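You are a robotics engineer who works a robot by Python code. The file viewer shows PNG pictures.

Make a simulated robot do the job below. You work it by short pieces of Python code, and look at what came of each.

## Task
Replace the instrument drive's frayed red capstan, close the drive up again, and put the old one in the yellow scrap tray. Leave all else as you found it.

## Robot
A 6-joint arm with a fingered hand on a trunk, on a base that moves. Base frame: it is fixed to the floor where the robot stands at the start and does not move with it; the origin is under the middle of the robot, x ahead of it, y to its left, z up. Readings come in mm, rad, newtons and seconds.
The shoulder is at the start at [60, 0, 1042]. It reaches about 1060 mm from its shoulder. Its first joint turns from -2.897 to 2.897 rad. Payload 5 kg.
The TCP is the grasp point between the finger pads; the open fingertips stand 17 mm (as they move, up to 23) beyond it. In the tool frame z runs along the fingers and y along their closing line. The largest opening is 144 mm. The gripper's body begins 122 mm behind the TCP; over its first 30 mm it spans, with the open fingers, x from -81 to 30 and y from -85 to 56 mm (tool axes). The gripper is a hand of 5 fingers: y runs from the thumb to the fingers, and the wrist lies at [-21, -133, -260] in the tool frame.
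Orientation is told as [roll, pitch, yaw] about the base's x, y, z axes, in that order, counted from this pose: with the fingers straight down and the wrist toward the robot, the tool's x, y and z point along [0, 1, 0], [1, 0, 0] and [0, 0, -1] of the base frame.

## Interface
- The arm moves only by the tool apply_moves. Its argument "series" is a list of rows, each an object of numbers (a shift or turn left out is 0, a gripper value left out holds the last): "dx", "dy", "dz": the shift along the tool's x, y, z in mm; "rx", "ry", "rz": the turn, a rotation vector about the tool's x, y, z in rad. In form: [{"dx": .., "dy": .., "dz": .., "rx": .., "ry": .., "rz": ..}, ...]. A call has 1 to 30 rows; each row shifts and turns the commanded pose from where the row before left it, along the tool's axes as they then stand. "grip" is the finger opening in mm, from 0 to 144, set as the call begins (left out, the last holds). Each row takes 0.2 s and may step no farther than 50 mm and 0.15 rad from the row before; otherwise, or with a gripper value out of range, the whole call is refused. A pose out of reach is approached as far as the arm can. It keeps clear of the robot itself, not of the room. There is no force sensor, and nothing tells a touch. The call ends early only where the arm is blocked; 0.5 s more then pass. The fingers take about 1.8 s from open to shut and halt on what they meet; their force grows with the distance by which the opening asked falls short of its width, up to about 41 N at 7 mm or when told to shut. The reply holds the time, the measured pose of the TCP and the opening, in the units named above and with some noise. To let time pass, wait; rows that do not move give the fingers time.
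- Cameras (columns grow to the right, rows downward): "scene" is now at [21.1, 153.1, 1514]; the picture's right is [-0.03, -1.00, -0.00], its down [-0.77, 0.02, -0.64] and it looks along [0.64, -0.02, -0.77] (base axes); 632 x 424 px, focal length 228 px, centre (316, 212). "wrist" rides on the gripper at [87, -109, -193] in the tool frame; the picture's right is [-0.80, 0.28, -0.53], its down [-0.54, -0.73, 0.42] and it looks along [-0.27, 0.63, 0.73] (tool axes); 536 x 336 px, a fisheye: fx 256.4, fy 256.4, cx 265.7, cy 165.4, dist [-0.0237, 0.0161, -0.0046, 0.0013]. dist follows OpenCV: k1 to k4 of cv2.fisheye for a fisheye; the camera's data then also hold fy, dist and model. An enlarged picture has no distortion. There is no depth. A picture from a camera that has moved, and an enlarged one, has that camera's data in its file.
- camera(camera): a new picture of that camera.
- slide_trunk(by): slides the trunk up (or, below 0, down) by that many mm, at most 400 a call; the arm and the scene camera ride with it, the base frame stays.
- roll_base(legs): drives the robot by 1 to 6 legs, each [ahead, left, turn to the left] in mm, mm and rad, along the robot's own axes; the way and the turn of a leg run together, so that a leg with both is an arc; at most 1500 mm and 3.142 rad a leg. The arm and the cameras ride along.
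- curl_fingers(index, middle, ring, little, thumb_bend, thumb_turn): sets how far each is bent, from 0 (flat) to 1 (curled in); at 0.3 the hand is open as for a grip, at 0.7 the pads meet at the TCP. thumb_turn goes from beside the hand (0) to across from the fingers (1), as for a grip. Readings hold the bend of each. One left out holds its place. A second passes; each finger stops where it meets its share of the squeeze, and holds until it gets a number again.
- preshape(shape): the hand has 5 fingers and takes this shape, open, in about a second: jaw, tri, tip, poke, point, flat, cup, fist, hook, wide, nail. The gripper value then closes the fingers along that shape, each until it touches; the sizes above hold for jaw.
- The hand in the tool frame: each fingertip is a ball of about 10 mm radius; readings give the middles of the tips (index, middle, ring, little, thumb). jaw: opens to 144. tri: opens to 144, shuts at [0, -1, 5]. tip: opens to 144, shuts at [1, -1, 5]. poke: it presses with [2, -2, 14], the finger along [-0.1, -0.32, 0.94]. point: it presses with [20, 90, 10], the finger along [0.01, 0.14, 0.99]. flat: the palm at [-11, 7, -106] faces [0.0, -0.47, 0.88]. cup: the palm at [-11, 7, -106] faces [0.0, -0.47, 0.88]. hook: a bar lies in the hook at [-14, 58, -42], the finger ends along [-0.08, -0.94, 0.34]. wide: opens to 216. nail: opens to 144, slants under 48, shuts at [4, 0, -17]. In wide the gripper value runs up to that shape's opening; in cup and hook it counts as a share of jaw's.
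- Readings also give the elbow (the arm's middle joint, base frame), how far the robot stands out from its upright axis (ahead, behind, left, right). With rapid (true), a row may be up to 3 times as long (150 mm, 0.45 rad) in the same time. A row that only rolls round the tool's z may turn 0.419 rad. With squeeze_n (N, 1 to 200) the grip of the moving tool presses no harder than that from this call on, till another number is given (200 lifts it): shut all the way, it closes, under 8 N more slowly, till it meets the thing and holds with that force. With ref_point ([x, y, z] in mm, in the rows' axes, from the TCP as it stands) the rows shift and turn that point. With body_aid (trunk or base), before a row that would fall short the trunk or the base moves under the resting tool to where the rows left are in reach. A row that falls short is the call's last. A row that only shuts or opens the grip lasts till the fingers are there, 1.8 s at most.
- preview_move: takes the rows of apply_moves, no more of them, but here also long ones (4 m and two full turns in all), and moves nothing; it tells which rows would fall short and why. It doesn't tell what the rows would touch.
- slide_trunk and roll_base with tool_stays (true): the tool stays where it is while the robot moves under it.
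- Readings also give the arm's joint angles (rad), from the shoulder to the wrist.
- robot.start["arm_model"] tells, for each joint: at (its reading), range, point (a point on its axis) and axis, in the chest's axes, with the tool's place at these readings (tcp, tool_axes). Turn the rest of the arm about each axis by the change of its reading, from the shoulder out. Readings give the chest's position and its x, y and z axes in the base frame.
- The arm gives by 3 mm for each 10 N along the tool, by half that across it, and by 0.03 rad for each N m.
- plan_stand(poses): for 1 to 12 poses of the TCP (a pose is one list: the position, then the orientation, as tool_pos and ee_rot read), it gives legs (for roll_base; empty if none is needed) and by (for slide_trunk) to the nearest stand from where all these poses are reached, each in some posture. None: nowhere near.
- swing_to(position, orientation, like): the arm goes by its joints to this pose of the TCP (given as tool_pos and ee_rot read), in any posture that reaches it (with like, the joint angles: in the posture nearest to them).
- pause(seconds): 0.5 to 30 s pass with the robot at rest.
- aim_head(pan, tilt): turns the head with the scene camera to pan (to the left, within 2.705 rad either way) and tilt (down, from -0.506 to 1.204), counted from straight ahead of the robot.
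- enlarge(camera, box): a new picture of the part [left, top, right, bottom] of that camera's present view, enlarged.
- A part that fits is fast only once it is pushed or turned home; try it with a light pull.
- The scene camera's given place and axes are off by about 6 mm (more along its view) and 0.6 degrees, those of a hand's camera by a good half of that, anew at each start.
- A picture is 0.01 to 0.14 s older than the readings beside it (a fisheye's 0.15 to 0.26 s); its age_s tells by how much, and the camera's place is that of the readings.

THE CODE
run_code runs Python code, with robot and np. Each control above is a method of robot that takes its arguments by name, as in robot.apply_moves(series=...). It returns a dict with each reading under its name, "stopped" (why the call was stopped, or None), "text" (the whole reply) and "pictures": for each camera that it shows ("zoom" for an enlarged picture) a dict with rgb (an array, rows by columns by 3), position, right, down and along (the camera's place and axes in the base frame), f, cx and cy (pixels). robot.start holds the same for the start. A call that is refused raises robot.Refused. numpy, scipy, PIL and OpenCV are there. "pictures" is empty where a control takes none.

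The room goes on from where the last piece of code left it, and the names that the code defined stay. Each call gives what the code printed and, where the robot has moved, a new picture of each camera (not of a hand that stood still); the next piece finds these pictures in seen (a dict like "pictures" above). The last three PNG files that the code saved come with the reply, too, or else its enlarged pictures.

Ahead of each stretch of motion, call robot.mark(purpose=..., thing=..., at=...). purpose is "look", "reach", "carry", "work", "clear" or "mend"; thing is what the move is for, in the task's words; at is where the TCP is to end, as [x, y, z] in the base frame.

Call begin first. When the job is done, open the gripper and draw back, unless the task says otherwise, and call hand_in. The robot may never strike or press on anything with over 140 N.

Request:
begin()

```text
The code runs in /workdir/runs/start0.
t: 0.0
tool_pos: [461.9, -236.9, 1052.7]
ee_rot: [0.0, 0.001, 0.002]
opening: 143.6
shape: jaw
bend: [0.3, 0.3, 0.3, 0.3, 0.3, 0.97]
fingertips: [[9.7, 81.2, 4.9], [-16.5, 81.7, 5.9], [-39.0, 83.0, 0.3], [-61.7, 79.4, -25.6], [-0.4, -83.3, 2.7]]
joint angles: [0.766, -0.199, 0.0, 2.073, 0.314, 1.005, -1.33]
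elbow: [36.9, 20.7, 1396.9]
trunk travel left (down, up): [-451.0, 139.0]
robot x, y, heading: [0.6, -1.0, 0.003]
stands out: [569.0, 319.0, 319.0, 326.0]
chest position: [-0.3, -0.7, 1042.5]
chest axes: [[1.0, 0.0, -0.0003], [0.0, 1.0, 0.0001], [0.0003, -0.0001, 1.0]]
head pan, tilt: [-0.031, 0.874]
at 0 s; pictures: scene, wrist
```

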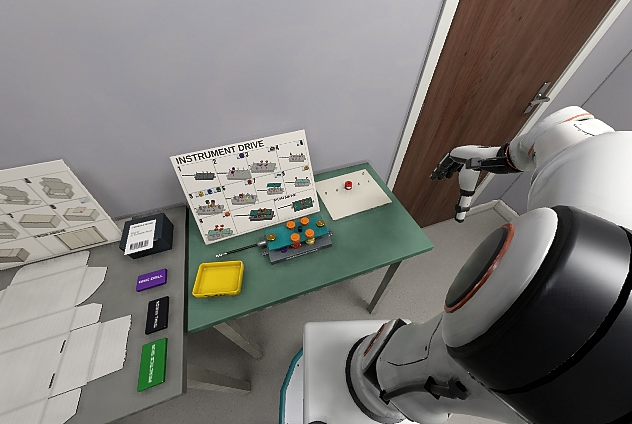

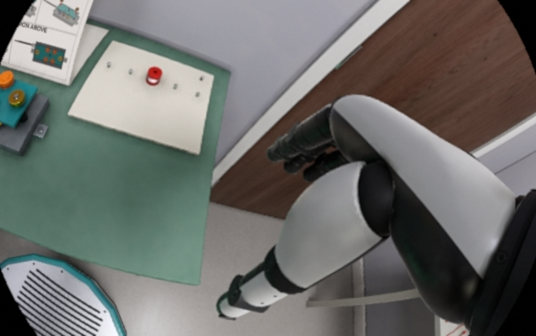

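```python
print(robot.start.keys())
print(robot.start['arm_model'])
for k,v in robot.start['pictures'].items():
    print(k,{a:b for a,b in v.items() if a!='rgb'})
from PIL import Image
def z(cam,box,name):
    r=robot.enlarge(camera=cam,box=box)
    p=r['pictures']['zoom']
    Image.fromarray(p['rgb']).save(name)
    print(name,p['rgb'].shape,{a:b for a,b in p.items() if a!='rgb'})
    return p
z1=z('scene',[165,120,325,250],'a.png')
z2=z('scene',[250,200,350,275],'b.png')
z3=z('scene',[305,155,400,225],'c.png')
```

```text
dict_keys(['stopped', 'text', 't', 'tool_pos', 'ee_rot', 'opening', 'shape', 'bend', 'fingertips', 'joint angles', 'elbow', 'trunk travel left (down, up)', 'robot x, y, heading', 'stands out', 'chest position', 'chest axes', 'head pan, tilt', 'pictures', 'arm_model'])
{'at': [0.76672, -0.19879, 0.0, 2.07275, 0.31468, 1.00496, -1.33012], 'range': [[-2.86234, 2.86234], [-1.46608, 2.05949], [0.0, 0.0], [0.03491, 2.56563], [-2.86234, 2.86234], [-2.86234, 2.86234], [-3.00197, 3.00197]], 'point': [[59.7, 0.1, -171.4], [59.7, 0.1, 0.3], [44.6, 14.7, 104.3], [36.9, 22.0, 354.7], [135.5, -73.0, 353.0], [327.3, -257.8, 269.8], [369.4, -257.8, 213.9]], 'axis': [[0.0003, -0.0001, -1.0], [0.6938, 0.7202, 0.0001], [0.0, 0.0, 0.0], [0.6938, 0.7202, 0.0001], [0.6874, -0.6622, -0.2982], [0.9727, 0.2063, 0.1067], [0.6019, -0.0004, -0.7986]], 'slides': [False, False, False, False, False, False, False], 'tcp': [460.7, -236.6, 9.6], 'tool_axes': [[0.0002, 1.0, -0.0003], [1.0, -0.0002, 0.0001], [0.0001, -0.0003, -1.0]]}
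scene {'position': array([  21.1,  153.1, 1514. ]), 'right': array([-3.160e-02, -9.995e-01, -1.000e-04]), 'down': array([-0.7673,  0.0244, -0.6408]), 'along': array([ 0.6405, -0.0202, -0.7677]), 'f': 227.8, 'cx': 316.0, 'cy': 212.0, 'age_s': 0.035}
wrist {'position': array([ 351.3, -149.9, 1244.3]), 'right': array([ 0.2846, -0.7971,  0.5325]), 'down': array([-0.7263, -0.5418, -0.423 ]), 'along': array([ 0.6257, -0.2664, -0.7331]), 'f': 256.4, 'cx': 265.7, 'cy': 165.4, 'fy': 256.4, 'dist': array([-0.0237,  0.0161, -0.0046,  0.0013]), 'model': 'fisheye', 'age_s': 0.198}
a.png (424, 632, 3) {'position': array([  21.1,  153.1, 1514. ]), 'right': array([-3.160e-02, -9.995e-01, -1.000e-04]), 'down': array([-0.7673,  0.0244, -0.6408]), 'along': array([ 0.6405, -0.0202, -0.7677]), 'f': 743.1, 'cx': 547.6, 'cy': 300.1, 'age_s': 0.035}
b.png (424, 632, 3) {'position': array([  21.1,  153.1, 1514. ]), 'right': array([-3.160e-02, -9.995e-01, -1.000e-04]), 'down': array([-0.7673,  0.0244, -0.6408]), 'along': array([ 0.6405, -0.0202, -0.7677]), 'f': 1288.0, 'cx': 406.5, 'cy': 67.8, 'age_s': 0.035}
c.png (424, 632, 3) {'position': array([  21.1,  153.1, 1514. ]), 'right': array([-3.160e-02, -9.995e-01, -1.000e-04]), 'down': array([-0.7673,  0.0244, -0.6408]), 'along': array([ 0.6405, -0.0202, -0.7677]), 'f': 1380.0, 'cx': 94.9, 'cy': 345.3, 'age_s': 0.035}
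at 0 s; pictures: a.png, b.png, c.png
```

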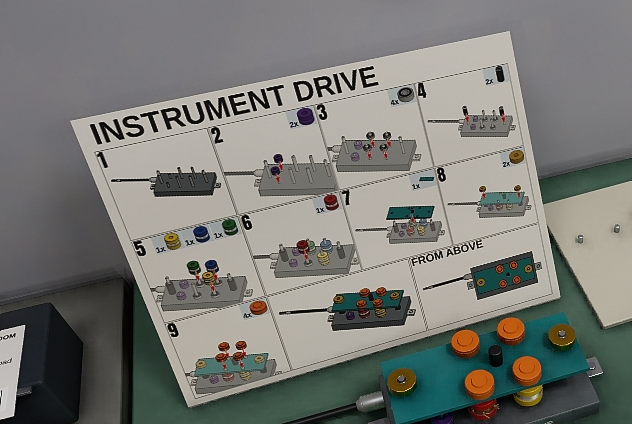

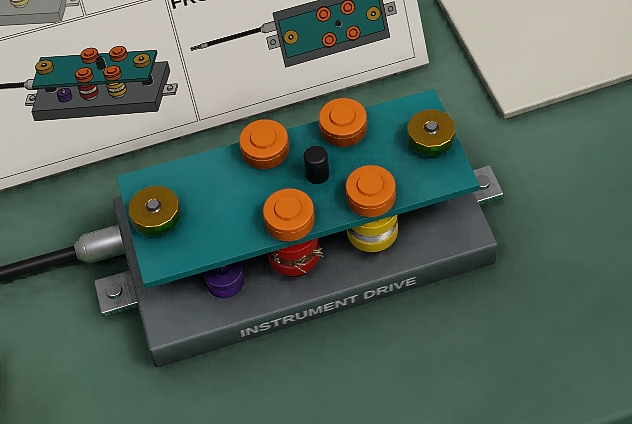

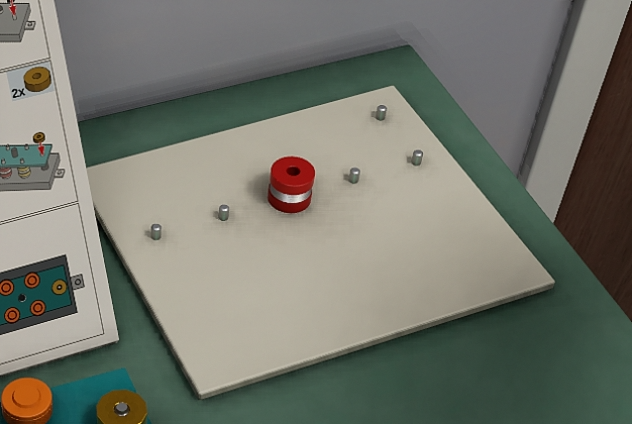

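```python
z1=z('scene',[170,150,250,205],'a.png')
z2=z('scene',[235,135,315,190],'b.png')
z3=z('scene',[185,185,265,245],'c.png')
```

```text
a.png (424, 632, 3) {'position': array([  21.1,  153.1, 1514. ]), 'right': array([-3.160e-02, -9.995e-01, -1.000e-04]), 'down': array([-0.7673,  0.0244, -0.6408]), 'along': array([ 0.6405, -0.0202, -0.7677]), 'f': 1756.3, 'cx': 1133.2, 'cy': 478.0, 'age_s': 0.035}
b.png (424, 632, 3) {'position': array([  21.1,  153.1, 1514. ]), 'right': array([-3.160e-02, -9.995e-01, -1.000e-04]), 'down': array([-0.7673,  0.0244, -0.6408]), 'along': array([ 0.6405, -0.0202, -0.7677]), 'f': 1756.3, 'cx': 632.1, 'cy': 593.6, 'age_s': 0.035}
c.png (424, 632, 3) {'position': array([  21.1,  153.1, 1514. ]), 'right': array([-3.160e-02, -9.995e-01, -1.000e-04]), 'down': array([-0.7673,  0.0244, -0.6408]), 'along': array([ 0.6405, -0.0202, -0.7677]), 'f': 1610.0, 'cx': 959.1, 'cy': 190.8, 'age_s': 0.035}
at 0 s; pictures: a.png, b.png, c.png
```

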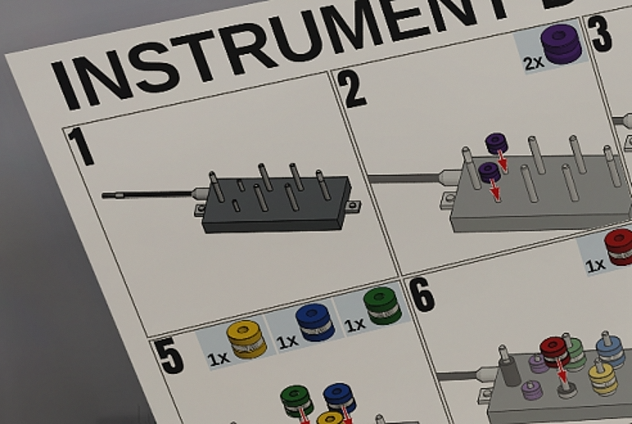

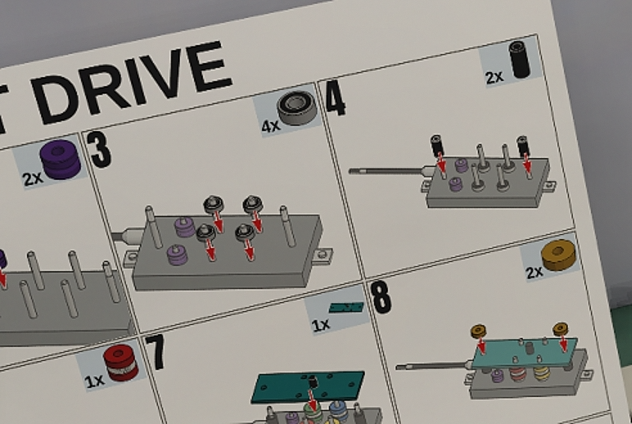

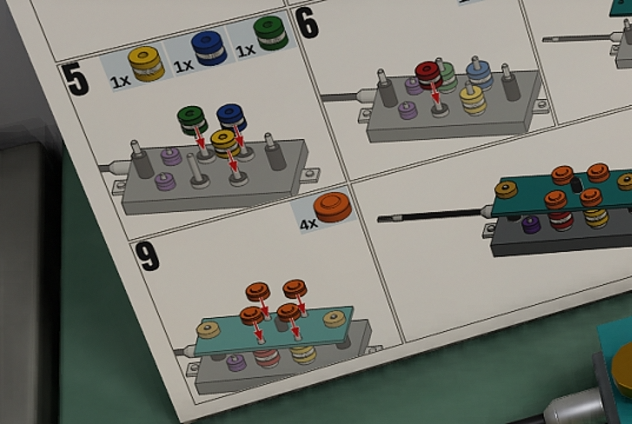

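```python
z1=z('scene',[245,165,320,225],'a.png')
z2=z('scene',[262,212,337,262],'b.png')
z3=z('wrist',[0,20,110,160],'c.png')
```

```text
a.png (424, 632, 3) {'position': array([  21.1,  153.1, 1514. ]), 'right': array([-3.160e-02, -9.995e-01, -1.000e-04]), 'down': array([-0.7673,  0.0244, -0.6408]), 'along': array([ 0.6405, -0.0202, -0.7677]), 'f': 1610.0, 'cx': 552.7, 'cy': 332.1, 'age_s': 0.035}
b.png (424, 632, 3) {'position': array([  21.1,  153.1, 1514. ]), 'right': array([-3.160e-02, -9.995e-01, -1.000e-04]), 'down': array([-0.7673,  0.0244, -0.6408]), 'along': array([ 0.6405, -0.0202, -0.7677]), 'f': 1919.8, 'cx': 455.0, 'cy': 1.3, 'age_s': 0.035}
c.png (536, 536, 3) {'position': array([ 351.3, -149.9, 1244.3]), 'right': array([ 0.2846, -0.7971,  0.5325]), 'down': array([-0.7263, -0.5418, -0.423 ]), 'along': array([ 0.6257, -0.2664, -0.7331]), 'f': 252.8, 'cx': 542.0, 'cy': 542.0, 'age_s': 0.198}
at 0 s; pictures: a.png, b.png, c.png
```

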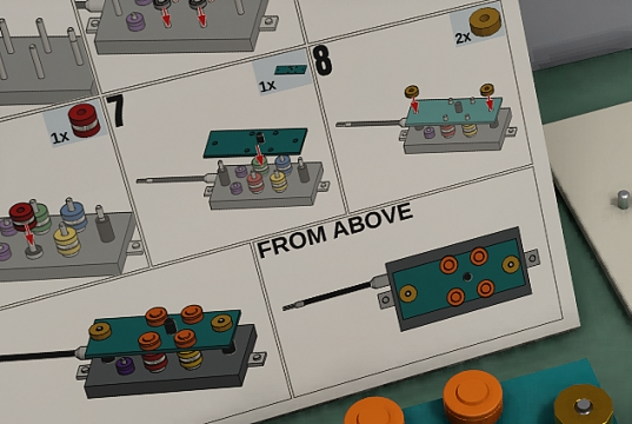

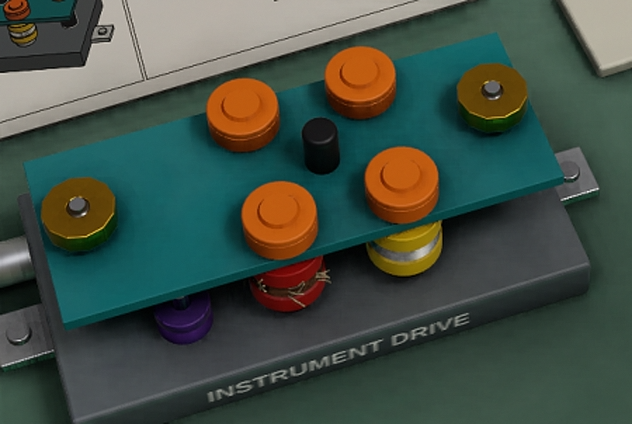

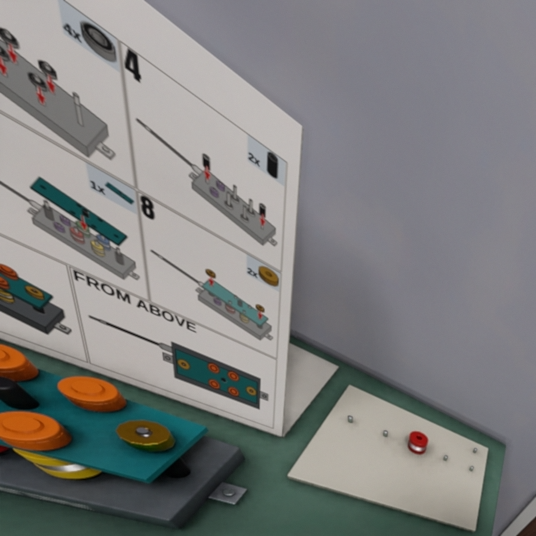

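```python
import cv2
from scipy.spatial.transform import Rotation as Rot
np.set_printoptions(precision=2,suppress=True,linewidth=160)
def ray(p,u,v):
    if p.get('model')=='fisheye':
        K=np.array([[p['f'],0,p['cx']],[0,p['fy'],p['cy']],[0,0,1.]])
        xd=(u-p['cx'])/p['f'];yd=(v-p['cy'])/p['fy']
        rd=np.hypot(xd,yd);th=rd;k=p['dist']
        for _ in range(20):
            th=rd/(1+k[0]*th**2+k[1]*th**4+k[2]*th**6+k[3]*th**8)
        d=np.array([xd/max(rd,1e-9)*np.sin(th),yd/max(rd,1e-9)*np.sin(th),np.cos(th)])
    else:
        d=np.array([(u-p['cx'])/p['f'],(v-p['cy'])/p['f'],1.])
    d=d[0]*np.array(p['right'])+d[1]*np.array(p['down'])+d[2]*np.array(p['along'])
    return np.array(p['position'],float),d/np.linalg.norm(d)
def proj(p,X):
    X=np.array(X,float)-p['position']
    c=np.array([X@p['right'],X@p['down'],X@p['along']])
    if p.get('model')=='fisheye':
        r=np.hypot(c[0],c[1]);th=np.arctan2(r,c[2]);k=p['dist']
        td=th*(1+k[0]*th**2+k[1]*th**4+k[2]*th**6+k[3]*th**8)
        return np.array([p['cx']+p['f']*td*c[0]/r,p['cy']+p['fy']*td*c[1]/r])
    return np.array([p['cx']+p['f']*c[0]/c[2],p['cy']+p['f']*c[1]/c[2]])
def tri(rays):
    A=np.zeros((3,3));b=np.zeros(3)
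    for o,d in rays:
        M=np.eye(3)-np.outer(d,d);A+=M;b+=M@o
    X=np.linalg.solve(A,b)
    return X,[np.linalg.norm(np.cross(X-o,d)) for o,d in rays]
def onz(p,u,v,zz):
    o,d=ray(p,u,v);return o+d*(zz-o[2])/d[2]
S0=robot.start['pictures']['scene'];W0=robot.start['pictures']['wrist']
sA=z('scene',[305,155,400,225],'a.png')
wA=z('wrist',[60,30,230,165],'b.png')
wB=z('wrist',[0,60,60,160],'c.png')
sB=robot.enlarge(camera='scene',box=[262,212,337,262])['pictures']['zoom']
```

```text
a.png (424, 632, 3) {'position': array([  21.1,  153.1, 1514. ]), 'right': array([-0.03, -1.  , -0.  ]), 'down': array([-0.77,  0.02, -0.64]), 'along': array([ 0.64, -0.02, -0.77]), 'f': 1380.0, 'cx': 94.9, 'cy': 345.3, 'age_s': 0.035}
b.png (536, 536, 3) {'position': array([ 351.3, -149.9, 1244.3]), 'right': array([ 0.28, -0.8 ,  0.53]), 'down': array([-0.73, -0.54, -0.42]), 'along': array([ 0.63, -0.27, -0.73]), 'f': 495.9, 'cx': 605.4, 'cy': 467.5, 'age_s': 0.198}
c.png (536, 536, 3) {'position': array([ 351.3, -149.9, 1244.3]), 'right': array([ 0.28, -0.8 ,  0.53]), 'down': array([-0.73, -0.54, -0.42]), 'along': array([ 0.63, -0.27, -0.73]), 'f': 253.2, 'cx': 542.8, 'cy': 542.8, 'age_s': 0.198}
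at 0 s; pictures: a.png, b.png, c.png
```

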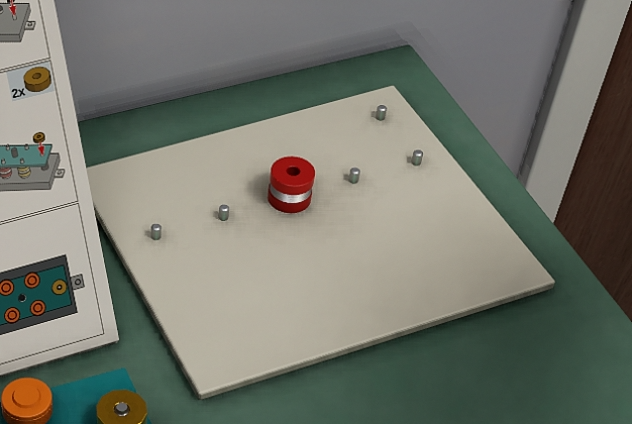

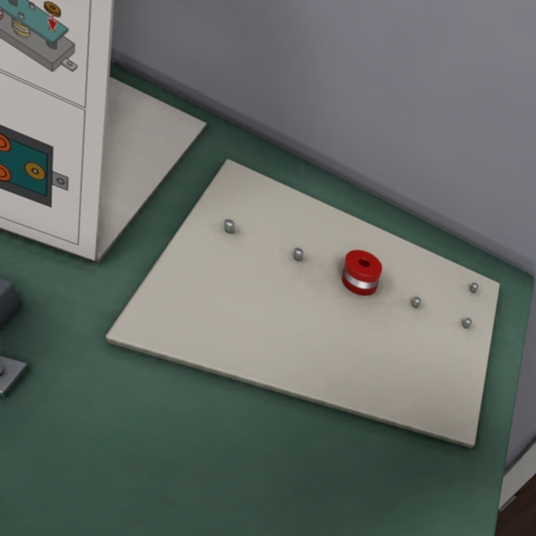

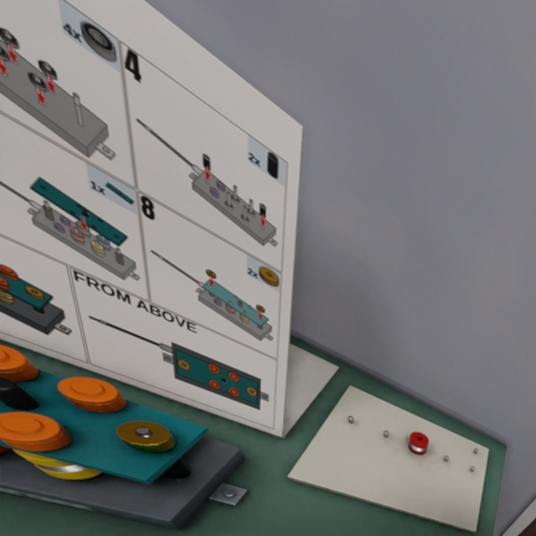

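```python
pairs={'bd_nl':((199,395),(107,339)),'bd_nr':((554,282),(475,444)),'bd_fr':((393,86),(499,283)),
'p1':((156,227),(229,223)),'p2':((224,208),(298,251)),'cap':((293,171),(364,263)),'p4':((355,171),(416,299)),'p5':((418,153),(467,320)),'p6':((382,108),(474,285)),'tabcorner':((410,45),(533,275))}
for k,(a,b) in pairs.items():
    print(k,*tri([ray(sA,*a),ray(wA,*b)]))
for k,a,b in [('nutR',(491,89),(143,432)),('plate_fr',(497,33),(208,430)),('plate_nr',(563,180),(149,480)),('dFR',(360,73),(90,388)),('dNR',(401,175),(28,424)),('screw',(570,171),(229,492))]:
    print(k,*tri([ray(sB,*a),ray(wB,*b)]))
```

```text
bd_nl [526.86  74.64 858.9 ] [np.float64(0.021616820069294218), np.float64(0.021616820069475268)]
bd_nr [ 620.12 -164.66  850.64] [np.float64(1.1226942191022073), np.float64(1.1226942191024345)]
bd_fr [811.89 -91.04 859.79] [np.float64(2.974026911835683), np.float64(2.974026911835791)]
p1 [658.79  93.14 870.68] [np.float64(1.0792947225162148), np.float64(1.0792947225163756)]
p2 [675.66  46.97 870.44] [np.float64(1.3592168221414607), np.float64(1.359216822141409)]
cap [693.54   0.53 886.11] [np.float64(1.655246662015502), np.float64(1.6552466620156079)]
p4 [709.56 -45.56 869.96] [np.float64(1.7436139227224678), np.float64(1.7436139227224912)]
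p5 [727.23 -92.1  869.04] [np.float64(1.7773872712147583), np.float64(1.7773872712148104)]
p6 [774.69 -75.06 869.59] [np.float64(1.9620618754164063), np.float64(1.9620618754165782)]
tabcorner [ 864.06 -113.76  856.87] [np.float64(3.690131353253268), np.float64(3.690131353252916)]
nutR [462.   125.54 933.1 ] [np.float64(0.027543927517275947), np.float64(0.027543927517287473)]
plate_fr [502.39 120.97 916.01] [np.float64(0.4612615569850856), np.float64(0.4612615569850104)]
plate_nr [432.61  99.73 915.23] [np.float64(0.8472264442434735), np.float64(0.8472264442435591)]
dFR [473.19 175.56 931.95] [np.float64(0.8897993835443131), np.float64(0.8897993835444581)]
dNR [425.59 160.54 931.43] [np.float64(0.8193524748213091), np.float64(0.8193524748214653)]
screw [472.8   91.78 862.72] [np.float64(0.6740540756096027), np.float64(0.6740540756096371)]
at 0 s; pictures: none, as the robot has not moved
```

```python
for k,a,zz in [('nutR',(491,89),932),('nutL',(78,206),932),('dFR',(360,73),932),('dNR',(401,175),932),('dFL',(241,105),932),('dNL',(279,209),932),('knob',(321,131),936),('knobbase',(322,160),915),('pfr',(497,33),915),('pnr',(563,180),915),('pnl',(64,321),915),('pfl',(24,161),915)]:
    print(k,onz(sB,*a,zz))
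for k,a,zz in [('tray',(199,264),880),('tray',(243,261),880),('tray',(240,292),880),('tray',(192,295),880),('tabNL',(189,332),853),('tabNR',(434,249),853),('sheetBL',(206,245),855),('sheetBR',(320,211),855)]:
    print(k,onz(S0,*a,zz))
print('sheet TR',tri([ray(S0,304,130),ray(wB,302,126)]))
R0=np.array([[0,1,0],[1,0,0],[0,0,-1.]]).T
def Rof(rpy): return Rot.from_euler('xyz',rpy).as_matrix()@R0
def rpyof(R): return Rot.from_matrix(R@R0.T).as_euler('xyz')
def rowsto(p,R,p2,R2):
    d=R.T@(np.array(p2,float)-p);w=Rot.from_matrix(R.T@R2).as_rotvec()
    return dict(dx=float(d[0]),dy=float(d[1]),dz=float(d[2]),rx=float(w[0]),ry=float(w[1]),rz=float(w[2]))
cp=np.array(robot.start['tool_pos'],float);cR=Rof(robot.start['ee_rot'])
for P in [(425,160,930),(420,290,930),(690,0,875),(380,420,900)]:
  for yw in [-25,20,65,110]:
    r=robot.preview_move(series=[rowsto(cp,cR,P,Rof([0,0,np.radians(yw)]))])
    print(P,yw,r['text'][:300])
```

```text
nutR [462.8  125.48 932.  ]
nutL [414.36 277.49 932.  ]
dFR [472.07 175.28 932.  ]
dNR [424.27 160.23 932.  ]
dFL [458.22 220.22 932.  ]
dNL [410.75 204.6  932.  ]
knob [442.22 189.6  936.  ]
knobbase [443.9  190.37 915.  ]
pfr [503.77 121.03 915.  ]
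pnr [431.82  99.41 915.  ]
pnl [376.75 281.5  915.  ]
pfl [447.02 303.56 915.  ]
tray [355.18 499.07 880.  ]
tray [361.08 366.89 880.  ]
tray [264.8  358.64 880.  ]
tray [260.57 490.49 880.  ]
tabNL [172.96 481.97 853.  ]
tabNR [ 399.81 -251.75  853.  ]
sheetBL [438.19 509.97 855.  ]
sheetBR [575.36 120.48 855.  ]
sheet TR (array([ 707.44,  170.02, 1116.28]), [np.float64(3.217688616012732), np.float64(3.217688616012702)])
(425, 160, 930) -25 every row is in reach
fingertips at the last pose, as now bent (base frame): [[502.0, 134.0, 924.0], [493.0, 111.0, 923.0], [484.0, 90.0, 929.0], [472.0, 71.0, 955.0], [350.0, 196.0, 926.0]]
(425, 160, 930) 20 every row is in reach
fingertips at the last pose, as now bent (base frame): [[498.0, 196.0, 924.0], [508.0, 173.0, 923.0], [516.0, 152.0, 929.0], [521.0, 130.0, 955.0], [347.0, 132.0, 926.0]]
(425, 160, 930) 65 every row is in reach
fingertips at the last pose, as now bent (base frame): [[451.0, 237.0, 924.0], [474.0, 228.0, 923.0], [496.0, 219.0, 929.0], [514.0, 207.0, 955.0], [390.0, 85.0, 926.0]]
(425, 160, 930) 110 every row is in reach
fingertips at the last pose, as now bent (base frame): [[389.0, 233.0, 924.0], [412.0, 243.0, 923.0], [433.0, 252.0, 929.0], [455.0, 256.0, 955.0], [453.0, 82.0, 926.0]]
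(420, 290, 930) -25 every row is in reach
fingertips at the last pose, as now bent (base frame): [[498.0, 264.0, 924.0], [488.0, 241.0, 923.0], [479.0, 220.0, 929.0], [467.0, 201.0, 955.0], [345.0, 326.0, 926.0]]
(420, 290, 930) 20 every row is in reach
fingertips at the last pose, as now bent (base frame): [[493.0, 326.0, 924.0], [503.0, 303.0, 923.0], [512.0, 282.0, 929.0], [516.0, 260.0, 955.0], [342.0, 262.0, 926.0]]
(420, 290, 930) 65 every row is in reach
fingertips at the last pose, as now bent (base frame): [[447.0, 367.0, 924.0], [470.0, 358.0, 923.0], [491.0, 349.0, 929.0], [510.0, 337.0, 955.0], [385.0, 215.0, 926.0]]
(420, 290, 930) 110 every row is in reach
fingertips at the last pose, as now bent (base frame): [[384.0, 363.0, 924.0], [408.0, 373.0, 923.0], [429.0, 382.0, 929.0], [451.0, 386.0, 955.0], [449.0, 212.0, 926.0]]
(690, 0, 875) -25 every row is in reach
fingertips at the last pose, as now bent (base frame): [[767.0, -27.0, 869.0], [757.0, -50.0, 868.0], [748.0, -71.0, 874.0], [736.0, -90.0, 900.0], [615.0, 35.0, 871.0]]
(690, 0, 875) 20 every row is in reach
fingertips at the last pose, as now bent (base frame): [[763.0, 36.0, 869.0], [772.0, 12.0, 868.0], [781.0, -9.0, 874.0], [786.0, -31.0, 900.0], [612.0, -29.0, 871.0]]
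(690, 0, 875) 65 every row is in reach
fingertips at the last pose, as now bent (base frame): [[716.0, 77.0, 869.0], [739.0, 67.0, 868.0], [760.0, 58.0, 874.0], [779.0, 46.0, 900.0], [655.0, -76.0, 871.0]]
(690, 0, 875) 110 every row is in reach
fingertips at the last pose, as now bent (base frame): [[654.0, 73.0, 869.0], [677.0, 82.0, 868.0], [698.0, 91.0, 874.0], [720.0, 96.0, 900.0], [718.0, -78.0, 871.0]]
(380, 420, 900) -25 every row is in reach
fingertips at the last pose, as now bent (base frame): [[458.0, 394.0, 894.0], [448.0, 371.0, 893.0], [439.0, 350.0, 899.0], [427.0, 331.0, 925.0], [306.0, 456.0, 896.0]]
(380, 420, 900) 20 every row is in reach
fingertips at the last pose, as now bent (base frame): [[454.0, 456.0, 894.0], [463.0, 433.0, 893.0], [472.0, 412.0, 899.0], [477.0, 390.0, 925.0], [303.0, 392.0, 896.0]]
(380, 420, 900) 65 every row is in reach
fingertips at the last pose, as now bent (base frame): [[407.0, 498.0, 894.0], [430.0, 488.0, 893.0], [451.0, 479.0, 899.0], [470.0, 467.0, 925.0], [345.0, 345.0, 896.0]]
(380, 420, 900) 110 every row is in reach
fingertips at the last pose, as now bent (base frame): [[345.0, 494.0, 894.0], [368.0, 503.0, 893.0], [389.0, 512.0, 899.0], [411.0, 516.0, 925.0], [409.0, 342.0, 896.0]]
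at 0 s; pictures: scene, wrist
```

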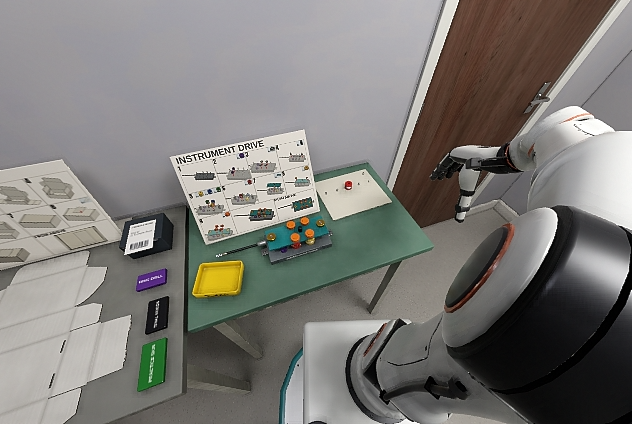

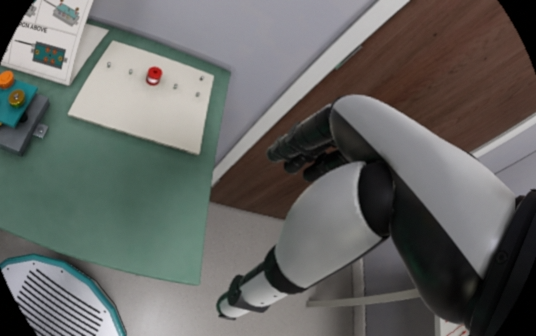

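```python
import time,pickle
def zoomavg(cam,box,n=4):
    ps=[robot.enlarge(camera=cam,box=box)['pictures']['zoom'] for _ in range(n)]
    p=dict(ps[0]);p['rgb']=np.mean([q['rgb'].astype(float) for q in ps],0).round().astype(np.uint8)
    for k in ['position','right','down','along']: p[k]=np.mean([q[k] for q in ps],0)
    return p
def save(p,name,crop=None,s=1):
    im=Image.fromarray(p['rgb'] if isinstance(p,dict) else p)
    if crop: im=im.crop(crop)
    if s!=1: im=im.resize((int(im.width*s),int(im.height*s)),Image.LANCZOS)
    im.save(name)
ref_drive=zoomavg('scene',[256,208,346,268],6)
ref_board=zoomavg('scene',[305,155,400,225],6)
ref_tray=zoomavg('scene',[170,245,270,312],3)
ref_all=robot.camera(camera='scene')['pictures']['scene']
save(ref_drive,'a.png',s=2);save(ref_tray,'b.png')
rs=[robot.camera(camera='wrist') for _ in range(8)]
print(rs[0]['text']);print(rs[0].keys())
for r in rs: print(r.get('t'),r.get('tool_pos'),r.get('ee_rot'),r['pictures']['wrist']['position'],r['pictures']['wrist']['along']*100)
```

```text
taken
dict_keys(['stopped', 'text', 'taken', 'pictures'])
None None None [ 351.3 -149.9 1244.3] [ 62.57 -26.64 -73.31]
None None None [ 351.3 -149.9 1244.3] [ 62.57 -26.64 -73.31]
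None None None [ 351.3 -149.9 1244.3] [ 62.57 -26.64 -73.31]
None None None [ 351.3 -149.9 1244.3] [ 62.57 -26.64 -73.31]
None None None [ 351.3 -149.9 1244.3] [ 62.57 -26.64 -73.31]
None None None [ 351.3 -149.9 1244.3] [ 62.57 -26.64 -73.31]
None None None [ 351.3 -149.9 1244.3] [ 62.57 -26.64 -73.31]
None None None [ 351.3 -149.9 1244.3] [ 62.57 -26.64 -73.31]
at 0 s; pictures: a.png, b.png
```

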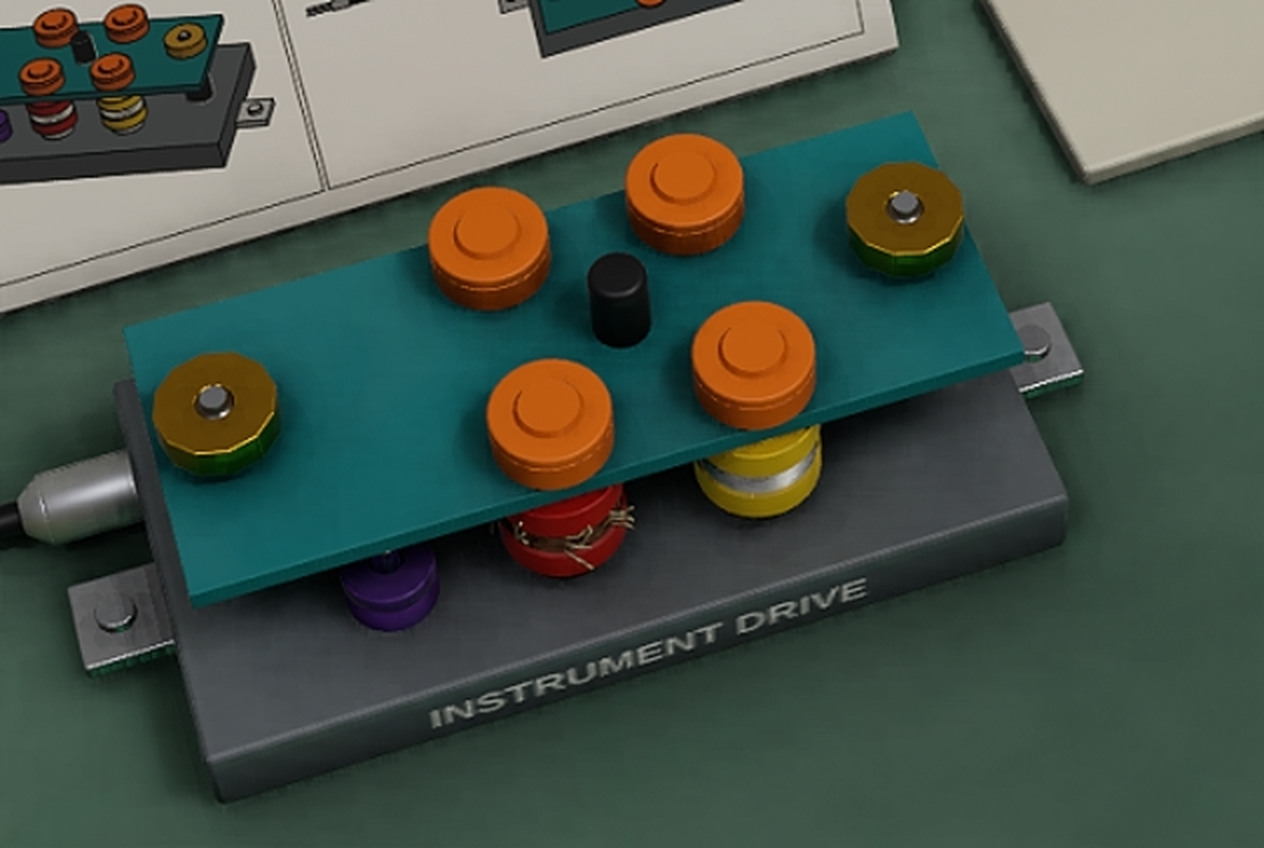

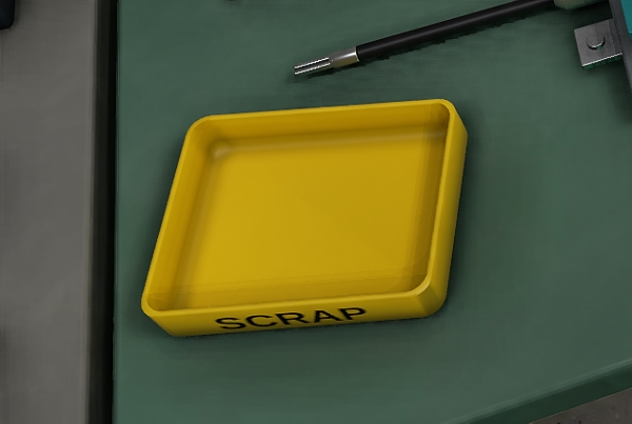

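```python
from scipy.spatial.transform import Slerp
LOG=[]
def Ry_(deg,roll=0,pitch=0): return Rof([np.radians(roll),np.radians(pitch),np.radians(deg)])
def show(r,full=False):
    global last
    last=r
    p=np.array(r['tool_pos']);R=Rof(r['ee_rot'])
    er=np.degrees(Rot.from_matrix(R@cR.T).as_rotvec())
    print(f"t={r['t']} pos={p} cmd={cp} err={p-cp} yaw={np.degrees(r['ee_rot'][2]):.1f} rerr={er} open={r['opening']} stopped={r['stopped']}")
    if full: print(r['text'])
    LOG.append(dict(cp=cp.copy(),cR=cR.copy(),r={k:v for k,v in r.items() if k!='pictures'}))
def send(poses,grip=None,sq=None,quiet=False):
    global cp,cR
    rows=[];p,R=cp.copy(),cR.copy()
    for p2,R2 in poses:
        rows.append(rowsto(p,R,p2,R2));p,R=np.array(p2,float),R2
    kw={}
    if grip is not None: kw['grip']=float(grip)
    if sq is not None: kw['squeeze_n']=sq
    r=robot.apply_moves(series=rows,**kw)
    cp,cR=p,R
    if not quiet or r['stopped']: show(r)
    else:
        global last; last=r
    if r['stopped']: print('STOPPED',r['text'])
    return r
def plan(wps,v=40.,wmax=0.13,acc=14.,v0=6.,v1=5.,blend=25.,slow0=0.,slow1=0.):
    """wps: list of (pos,R). Rounded corners, eased speed; slow0/slow1: mm at the ends kept at v0/v1 per row."""
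    P=[cp.copy()]+[np.array(w[0],float) for w in wps];Rs=[cR]+[w[1] for w in wps]
    n=len(P)
    L=[max(np.linalg.norm(P[i+1]-P[i]),Rot.from_matrix(Rs[i].T@Rs[i+1]).magnitude()*v/wmax,1e-3) for i in range(n-1)]
    S=np.r_[0,np.cumsum(L)]
    rv=np.array([Rot.from_matrix(R@Rs[0].T).as_rotvec() for R in Rs])
    X=np.hstack([np.array(P),rv])
    def at(s):
        x=np.array([np.interp(s,S,X[:,k]) for k in range(6)])
        for i in range(1,n-1):
            b=min(blend,0.45*L[i-1],0.45*L[i])
            if abs(s-S[i])<b:
                t=(s-S[i]+b)/(2*b)
                a=X[i]+(X[i-1]-X[i])*b/L[i-1];c=X[i]+(X[i+1]-X[i])*b/L[i]
                x=(1-t)**2*a+2*t*(1-t)*X[i]+t*t*c
        return x
    ss=np.linspace(0,S[-1],2001)
    vv=np.minimum(v,np.minimum(np.sqrt(v0**2+2*acc*np.maximum(ss-slow0,0)),np.sqrt(v1**2+2*acc*np.maximum(S[-1]-ss-slow1,0))))
    T=np.r_[0,np.cumsum(np.diff(ss)/vv[1:])]
    N=int(np.ceil(T[-1]-1e-6))
    out=[]
    for k in range(1,N+1):
        x=at(np.interp(T[-1]*k/N,T,ss));out.append((x[:3],Rot.from_rotvec(x[3:]).as_matrix()@Rs[0]))
    out[-1]=(P[-1],Rs[-1])
    return out
def go(wps,grip=None,sq=None,**kw):
    ps=plan(wps,**kw)
    assert len(ps)<=30,len(ps)
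    return send(ps,grip,sq)
def mark(purpose,thing,at): robot.mark(purpose=purpose,thing=thing,at=[float(a) for a in at])
mark('reach','near right orange disc on the drive',[424,160,928])
r=robot.preshape(shape='tip');show(r,True)
r=go([((440,20,1045),Ry_(-18))],grip=46);print(r['text'])
W1=robot.camera(camera='wrist')['pictures']['wrist']
```

```text
t=0.9 pos=[ 461.8 -237.  1053. ] cmd=[ 461.9 -236.9 1052.7] err=[-0.1 -0.1  0.3] yaw=0.0 rerr=[-0.06 -0.   -0.11] open=139.9 stopped=None
t: 0.9
tool_pos: [461.8, -237.0, 1053.0]
ee_rot: [-0.001, 0.001, 0.0]
opening: 139.9
shape: tip
bend: [0.32, 0.9, 0.94, 0.93, 0.31, 0.97]
fingertips: [[-0.2, 75.5, 5.0], [-13.0, -5.4, -59.3], [-35.5, -10.5, -75.4], [-52.5, -13.0, -80.7], [-0.4, -83.3, 2.7]]
joint angles: [0.766, -0.201, 0.0, 2.073, 0.314, 1.004, -1.328]
elbow: [36.9, 20.7, 1396.9]
trunk travel left (down, up): [-451.0, 139.0]
robot x, y, heading: [0.6, -1.0, 0.003]
stands out: [551.0, 319.0, 319.0, 325.0]
chest position: [-0.3, -0.7, 1042.5]
chest axes: [[1.0, 0.0, -0.0003], [0.0, 1.0, 0.0001], [0.0003, -0.0001, 1.0]]
head pan, tilt: [-0.031, 0.874]
t=3.2 pos=[ 441.2   19.2 1043.7] cmd=[ 440.   20. 1045.] err=[ 1.2 -0.8 -1.3] yaw=-18.2 rerr=[-0.42 -0.17 -0.16] open=43.7 stopped=None
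t: 3.2
tool_pos: [441.2, 19.2, 1043.7]
ee_rot: [-0.006, -0.005, -0.317]
opening: 43.7
shape: tip
bend: [0.57, 0.93, 0.95, 0.96, 0.58, 1.0]
fingertips: [[0.0, 33.1, 6.7], [-12.6, -4.8, -66.9], [-36.1, -9.7, -77.4], [-52.9, -12.1, -87.5], [-0.9, -35.0, 4.0]]
joint angles: [-0.171, -0.571, 0.0, 2.377, -0.66, 0.92, 0.456]
elbow: [-93.9, -26.8, 1360.9]
joints allow a turn about the tool's z of: [3.491, 0.0]
trunk travel left (down, up): [-451.0, 139.0]
robot x, y, heading: [0.6, -1.0, 0.003]
stands out: [509.0, 319.0, 319.0, 319.0]
chest position: [-0.6, -0.2, 1042.5]
chest axes: [[1.0, 0.0, 0.0], [0.0, 1.0, -0.0004], [0.0, 0.0004, 1.0]]
head pan, tilt: [-0.031, 0.874]
at 3 s; pictures: scene, wrist
```

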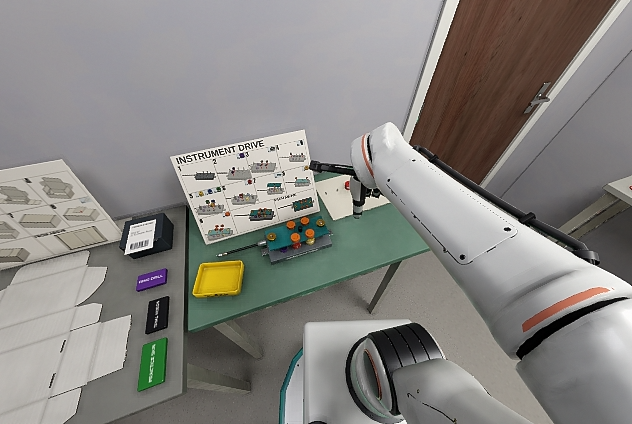

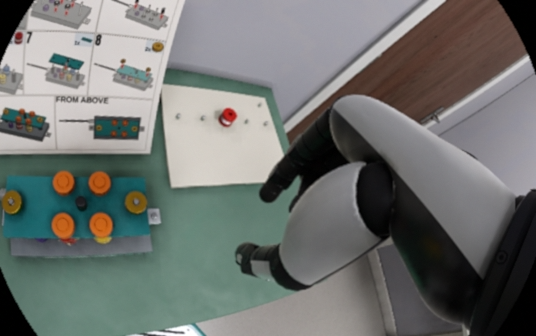

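```python
W1d=zoomavg('wrist',[20,150,170,270],3);save(W1d,'a.png',s=1.6)
W1b=zoomavg('wrist',[155,75,295,195],3);save(W1b,'b.png',s=1.6)
W1f=zoomavg('wrist',[205,155,335,285],3);save(W1f,'c.png',s=1.6)
for p in (W1d,W1b,W1f): print({a:b for a,b in p.items() if a!='rgb'})
def prev(P,yw,frm=None):
    r=robot.preview_move(series=[rowsto(cp,cR,P,Ry_(yw))]);print(P,yw,r['text'].split('fingertips at')[0].strip()[:400]);return r
for P,yw in [((424,160,990),-29),((424,160,926),-29),((458,220,926),-29),((411,205,926),63),((472,175,926),63),((414,277,926),18),((380,420,900),18),((310,430,890),18)]:
    prev(P,yw)
```

```text
{'position': array([ 362.9,  137.4, 1237. ]), 'right': array([ 0.02, -0.84,  0.54]), 'down': array([-0.86, -0.29, -0.43]), 'along': array([ 0.52, -0.45, -0.73]), 'f': 438.9, 'cx': 708.4, 'cy': 137.1, 'age_s': 0.208}
{'position': array([ 362.9,  137.4, 1237. ]), 'right': array([ 0.02, -0.84,  0.54]), 'down': array([-0.86, -0.29, -0.43]), 'along': array([ 0.52, -0.45, -0.73]), 'f': 884.4, 'cx': 429.7, 'cy': 388.4, 'age_s': 0.208}
{'position': array([ 362.9,  137.4, 1237. ]), 'right': array([ 0.02, -0.84,  0.54]), 'down': array([-0.86, -0.29, -0.43]), 'along': array([ 0.52, -0.45, -0.73]), 'f': 950.0, 'cx': 249.1, 'cy': 40.1, 'age_s': 0.208}
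(424, 160, 990) -29 every row is in reach
(424, 160, 926) -29 every row is in reach
(458, 220, 926) -29 every row is in reach
(411, 205, 926) 63 every row is in reach
(472, 175, 926) 63 every row is in reach
(414, 277, 926) 18 every row is in reach
(380, 420, 900) 18 every row is in reach
(310, 430, 890) 18 every row is in reach
at 3 s; pictures: scene, wrist, a.png, b.png, c.png
```

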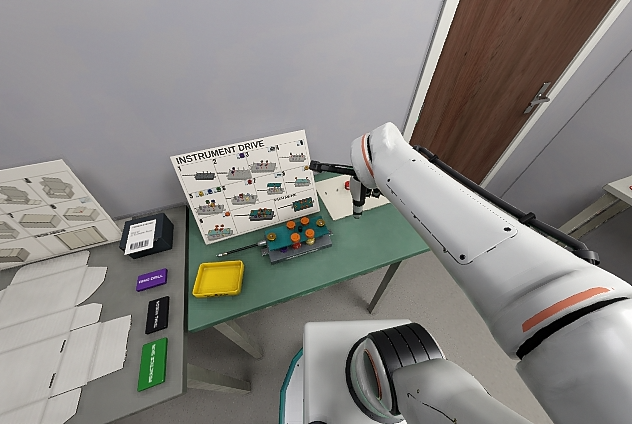

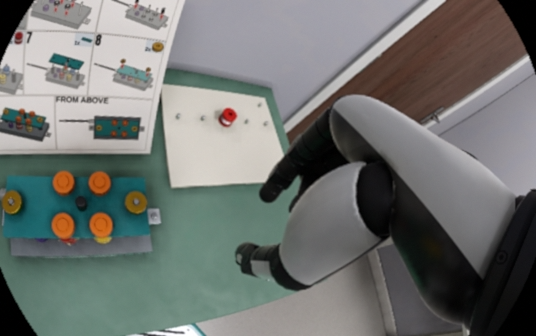

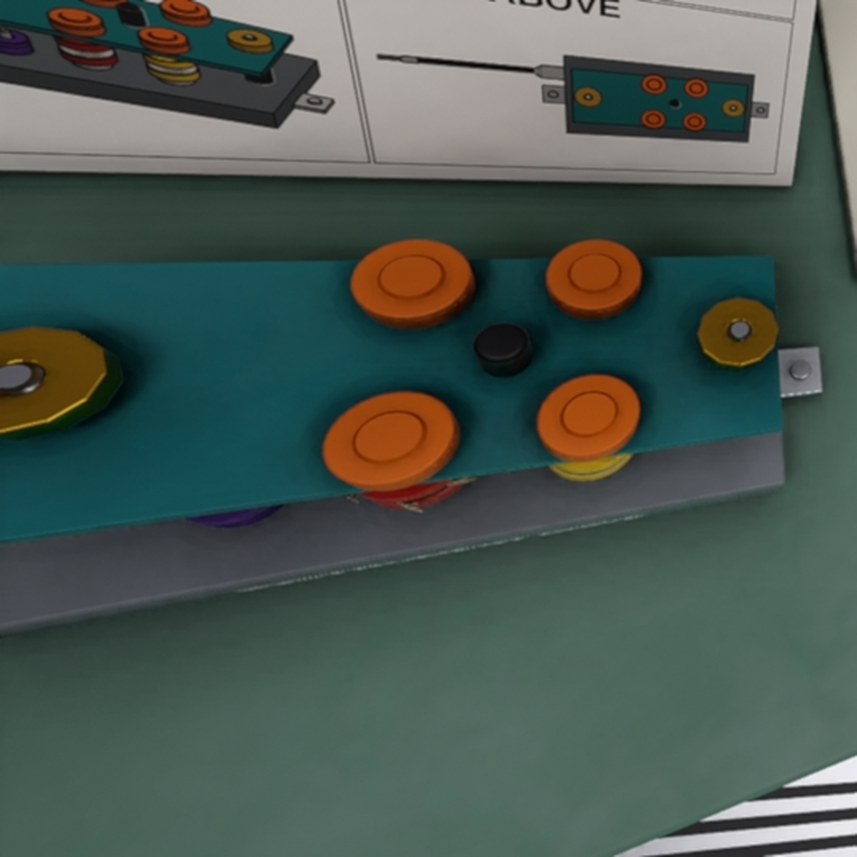

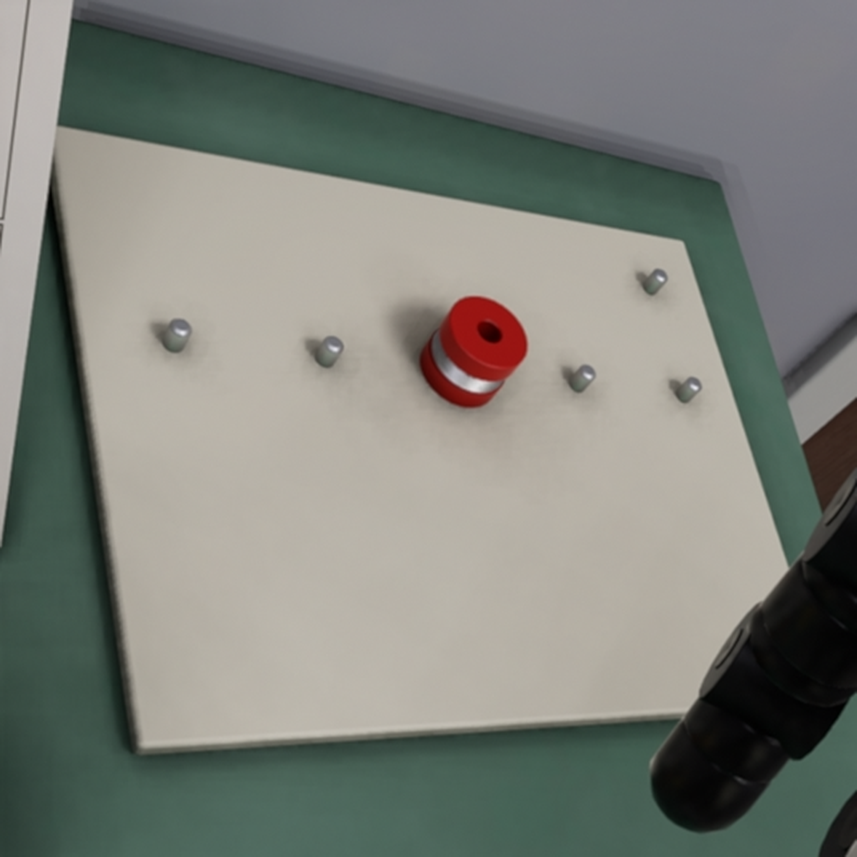

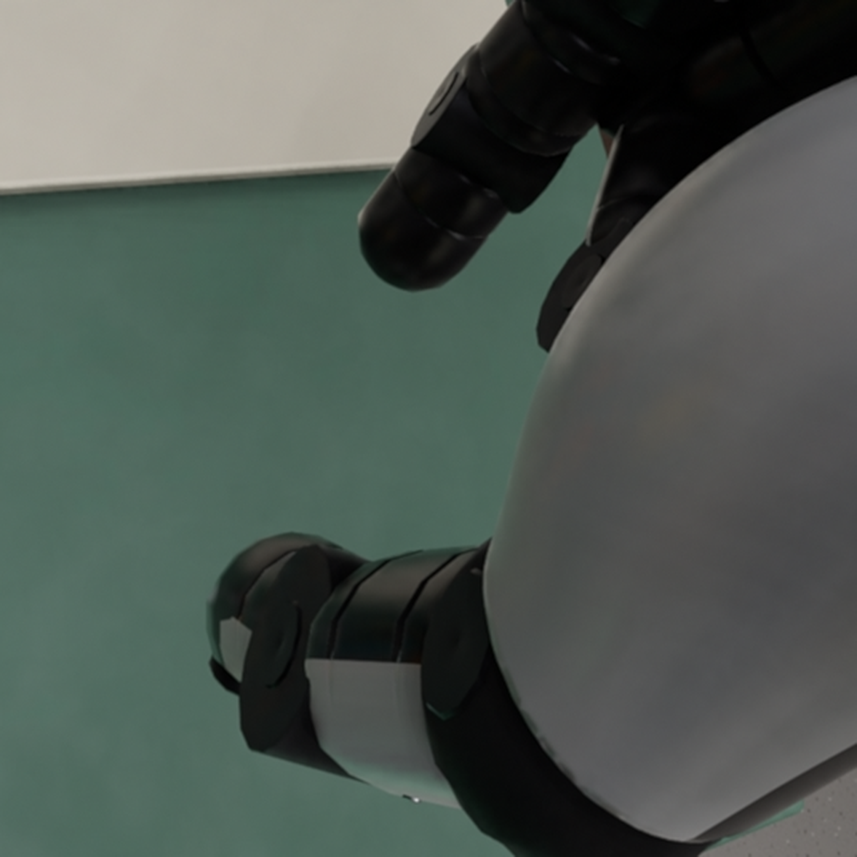

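```python
from scipy.ndimage import map_coordinates,gaussian_filter
from scipy.optimize import least_squares
from PIL import ImageDraw
def projN(p,X):
    X=np.asarray(X,float)-p['position']
    c=np.stack([X@p['right'],X@p['down'],X@p['along']],-1)
    if p.get('model')=='fisheye':
        r=np.hypot(c[...,0],c[...,1]);th=np.arctan2(r,c[...,2]);k=p['dist']
        td=th*(1+k[0]*th**2+k[1]*th**4+k[2]*th**6+k[3]*th**8)
        return np.stack([p['cx']+p['f']*td*c[...,0]/r,p['cy']+p['fy']*td*c[...,1]/r],-1)
    return np.stack([p['cx']+p['f']*c[...,0]/c[...,2],p['cy']+p['f']*c[...,1]/c[...,2]],-1)
OFF=0.5   # pixel i covers [i,i+1]
def samp(p,X,order=1):
    uv=projN(p,X)-OFF
    return np.stack([map_coordinates(p['rgb'][...,k].astype(float),[uv[...,1],uv[...,0]],order=order,mode='constant') for k in range(3)],-1)
def ortho(p,c,hx=25,hy=25,res=0.1,grid=10,gain=1.0,marks=()):
    xs=c[0]+hx-(np.arange(int(2*hx/res))+.5)*res;ys=c[1]+hy-(np.arange(int(2*hy/res))+.5)*res
    X=np.stack(list(np.meshgrid(xs,ys,indexing='ij'))+[np.full((len(xs),len(ys)),float(c[2]))],-1)
    im=Image.fromarray(np.clip(samp(p,X,3)*gain,0,255).astype(np.uint8));d=ImageDraw.Draw(im)
    if grid:
        for x in np.arange(np.ceil((c[0]-hx)/grid)*grid,c[0]+hx,grid):
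            r=(c[0]+hx-x)/res;d.line([0,r,8,r],fill='white');d.text((10,r-5),f'{x:.0f}',fill='white')
            for y in np.arange(np.ceil((c[1]-hy)/grid)*grid,c[1]+hy,grid):
                q=(c[1]+hy-y)/res;d.ellipse([q-1,r-1,q+1,r+1],fill='white')
        for y in np.arange(np.ceil((c[1]-hy)/grid)*grid,c[1]+hy,grid):
            q=(c[1]+hy-y)/res;d.line([q,0,q,8],fill='white');d.text((q-8,10),f'{y:.0f}',fill='white')
    for (x,y,rr) in marks:
        q=(c[1]+hy-y)/res;r=(c[0]+hx-x)/res
        for a in np.arange(0,6.28,0.15):
            d.point([q+rr/res*np.cos(a),r+rr/res*np.sin(a)],fill=(0,255,255))
            d.point([q+rr/res*np.cos(a)+1,r+rr/res*np.sin(a)],fill=(0,255,255))
        d.line([q-4,r,q+4,r],fill=(0,255,255));d.line([q,r-4,q,r+4],fill=(0,255,255))
    return im
def tile(ims,n,name):
    w=max(i.width for i in ims);h=max(i.height for i in ims)
    T=Image.new('RGB',(w*n,h*((len(ims)+n-1)//n)))
    for k,i in enumerate(ims):T.paste(i,(w*(k%n),h*(k//n)))
    T.save(name)
ortho(ref_drive,(440,200,931),75,115,0.17,gain=1.3).save('a.png')
ortho(W1d,(440,200,931),75,115,0.17,gain=1.5).save('b.png')
```

```text
at 3 s; pictures: a.png, b.png
```

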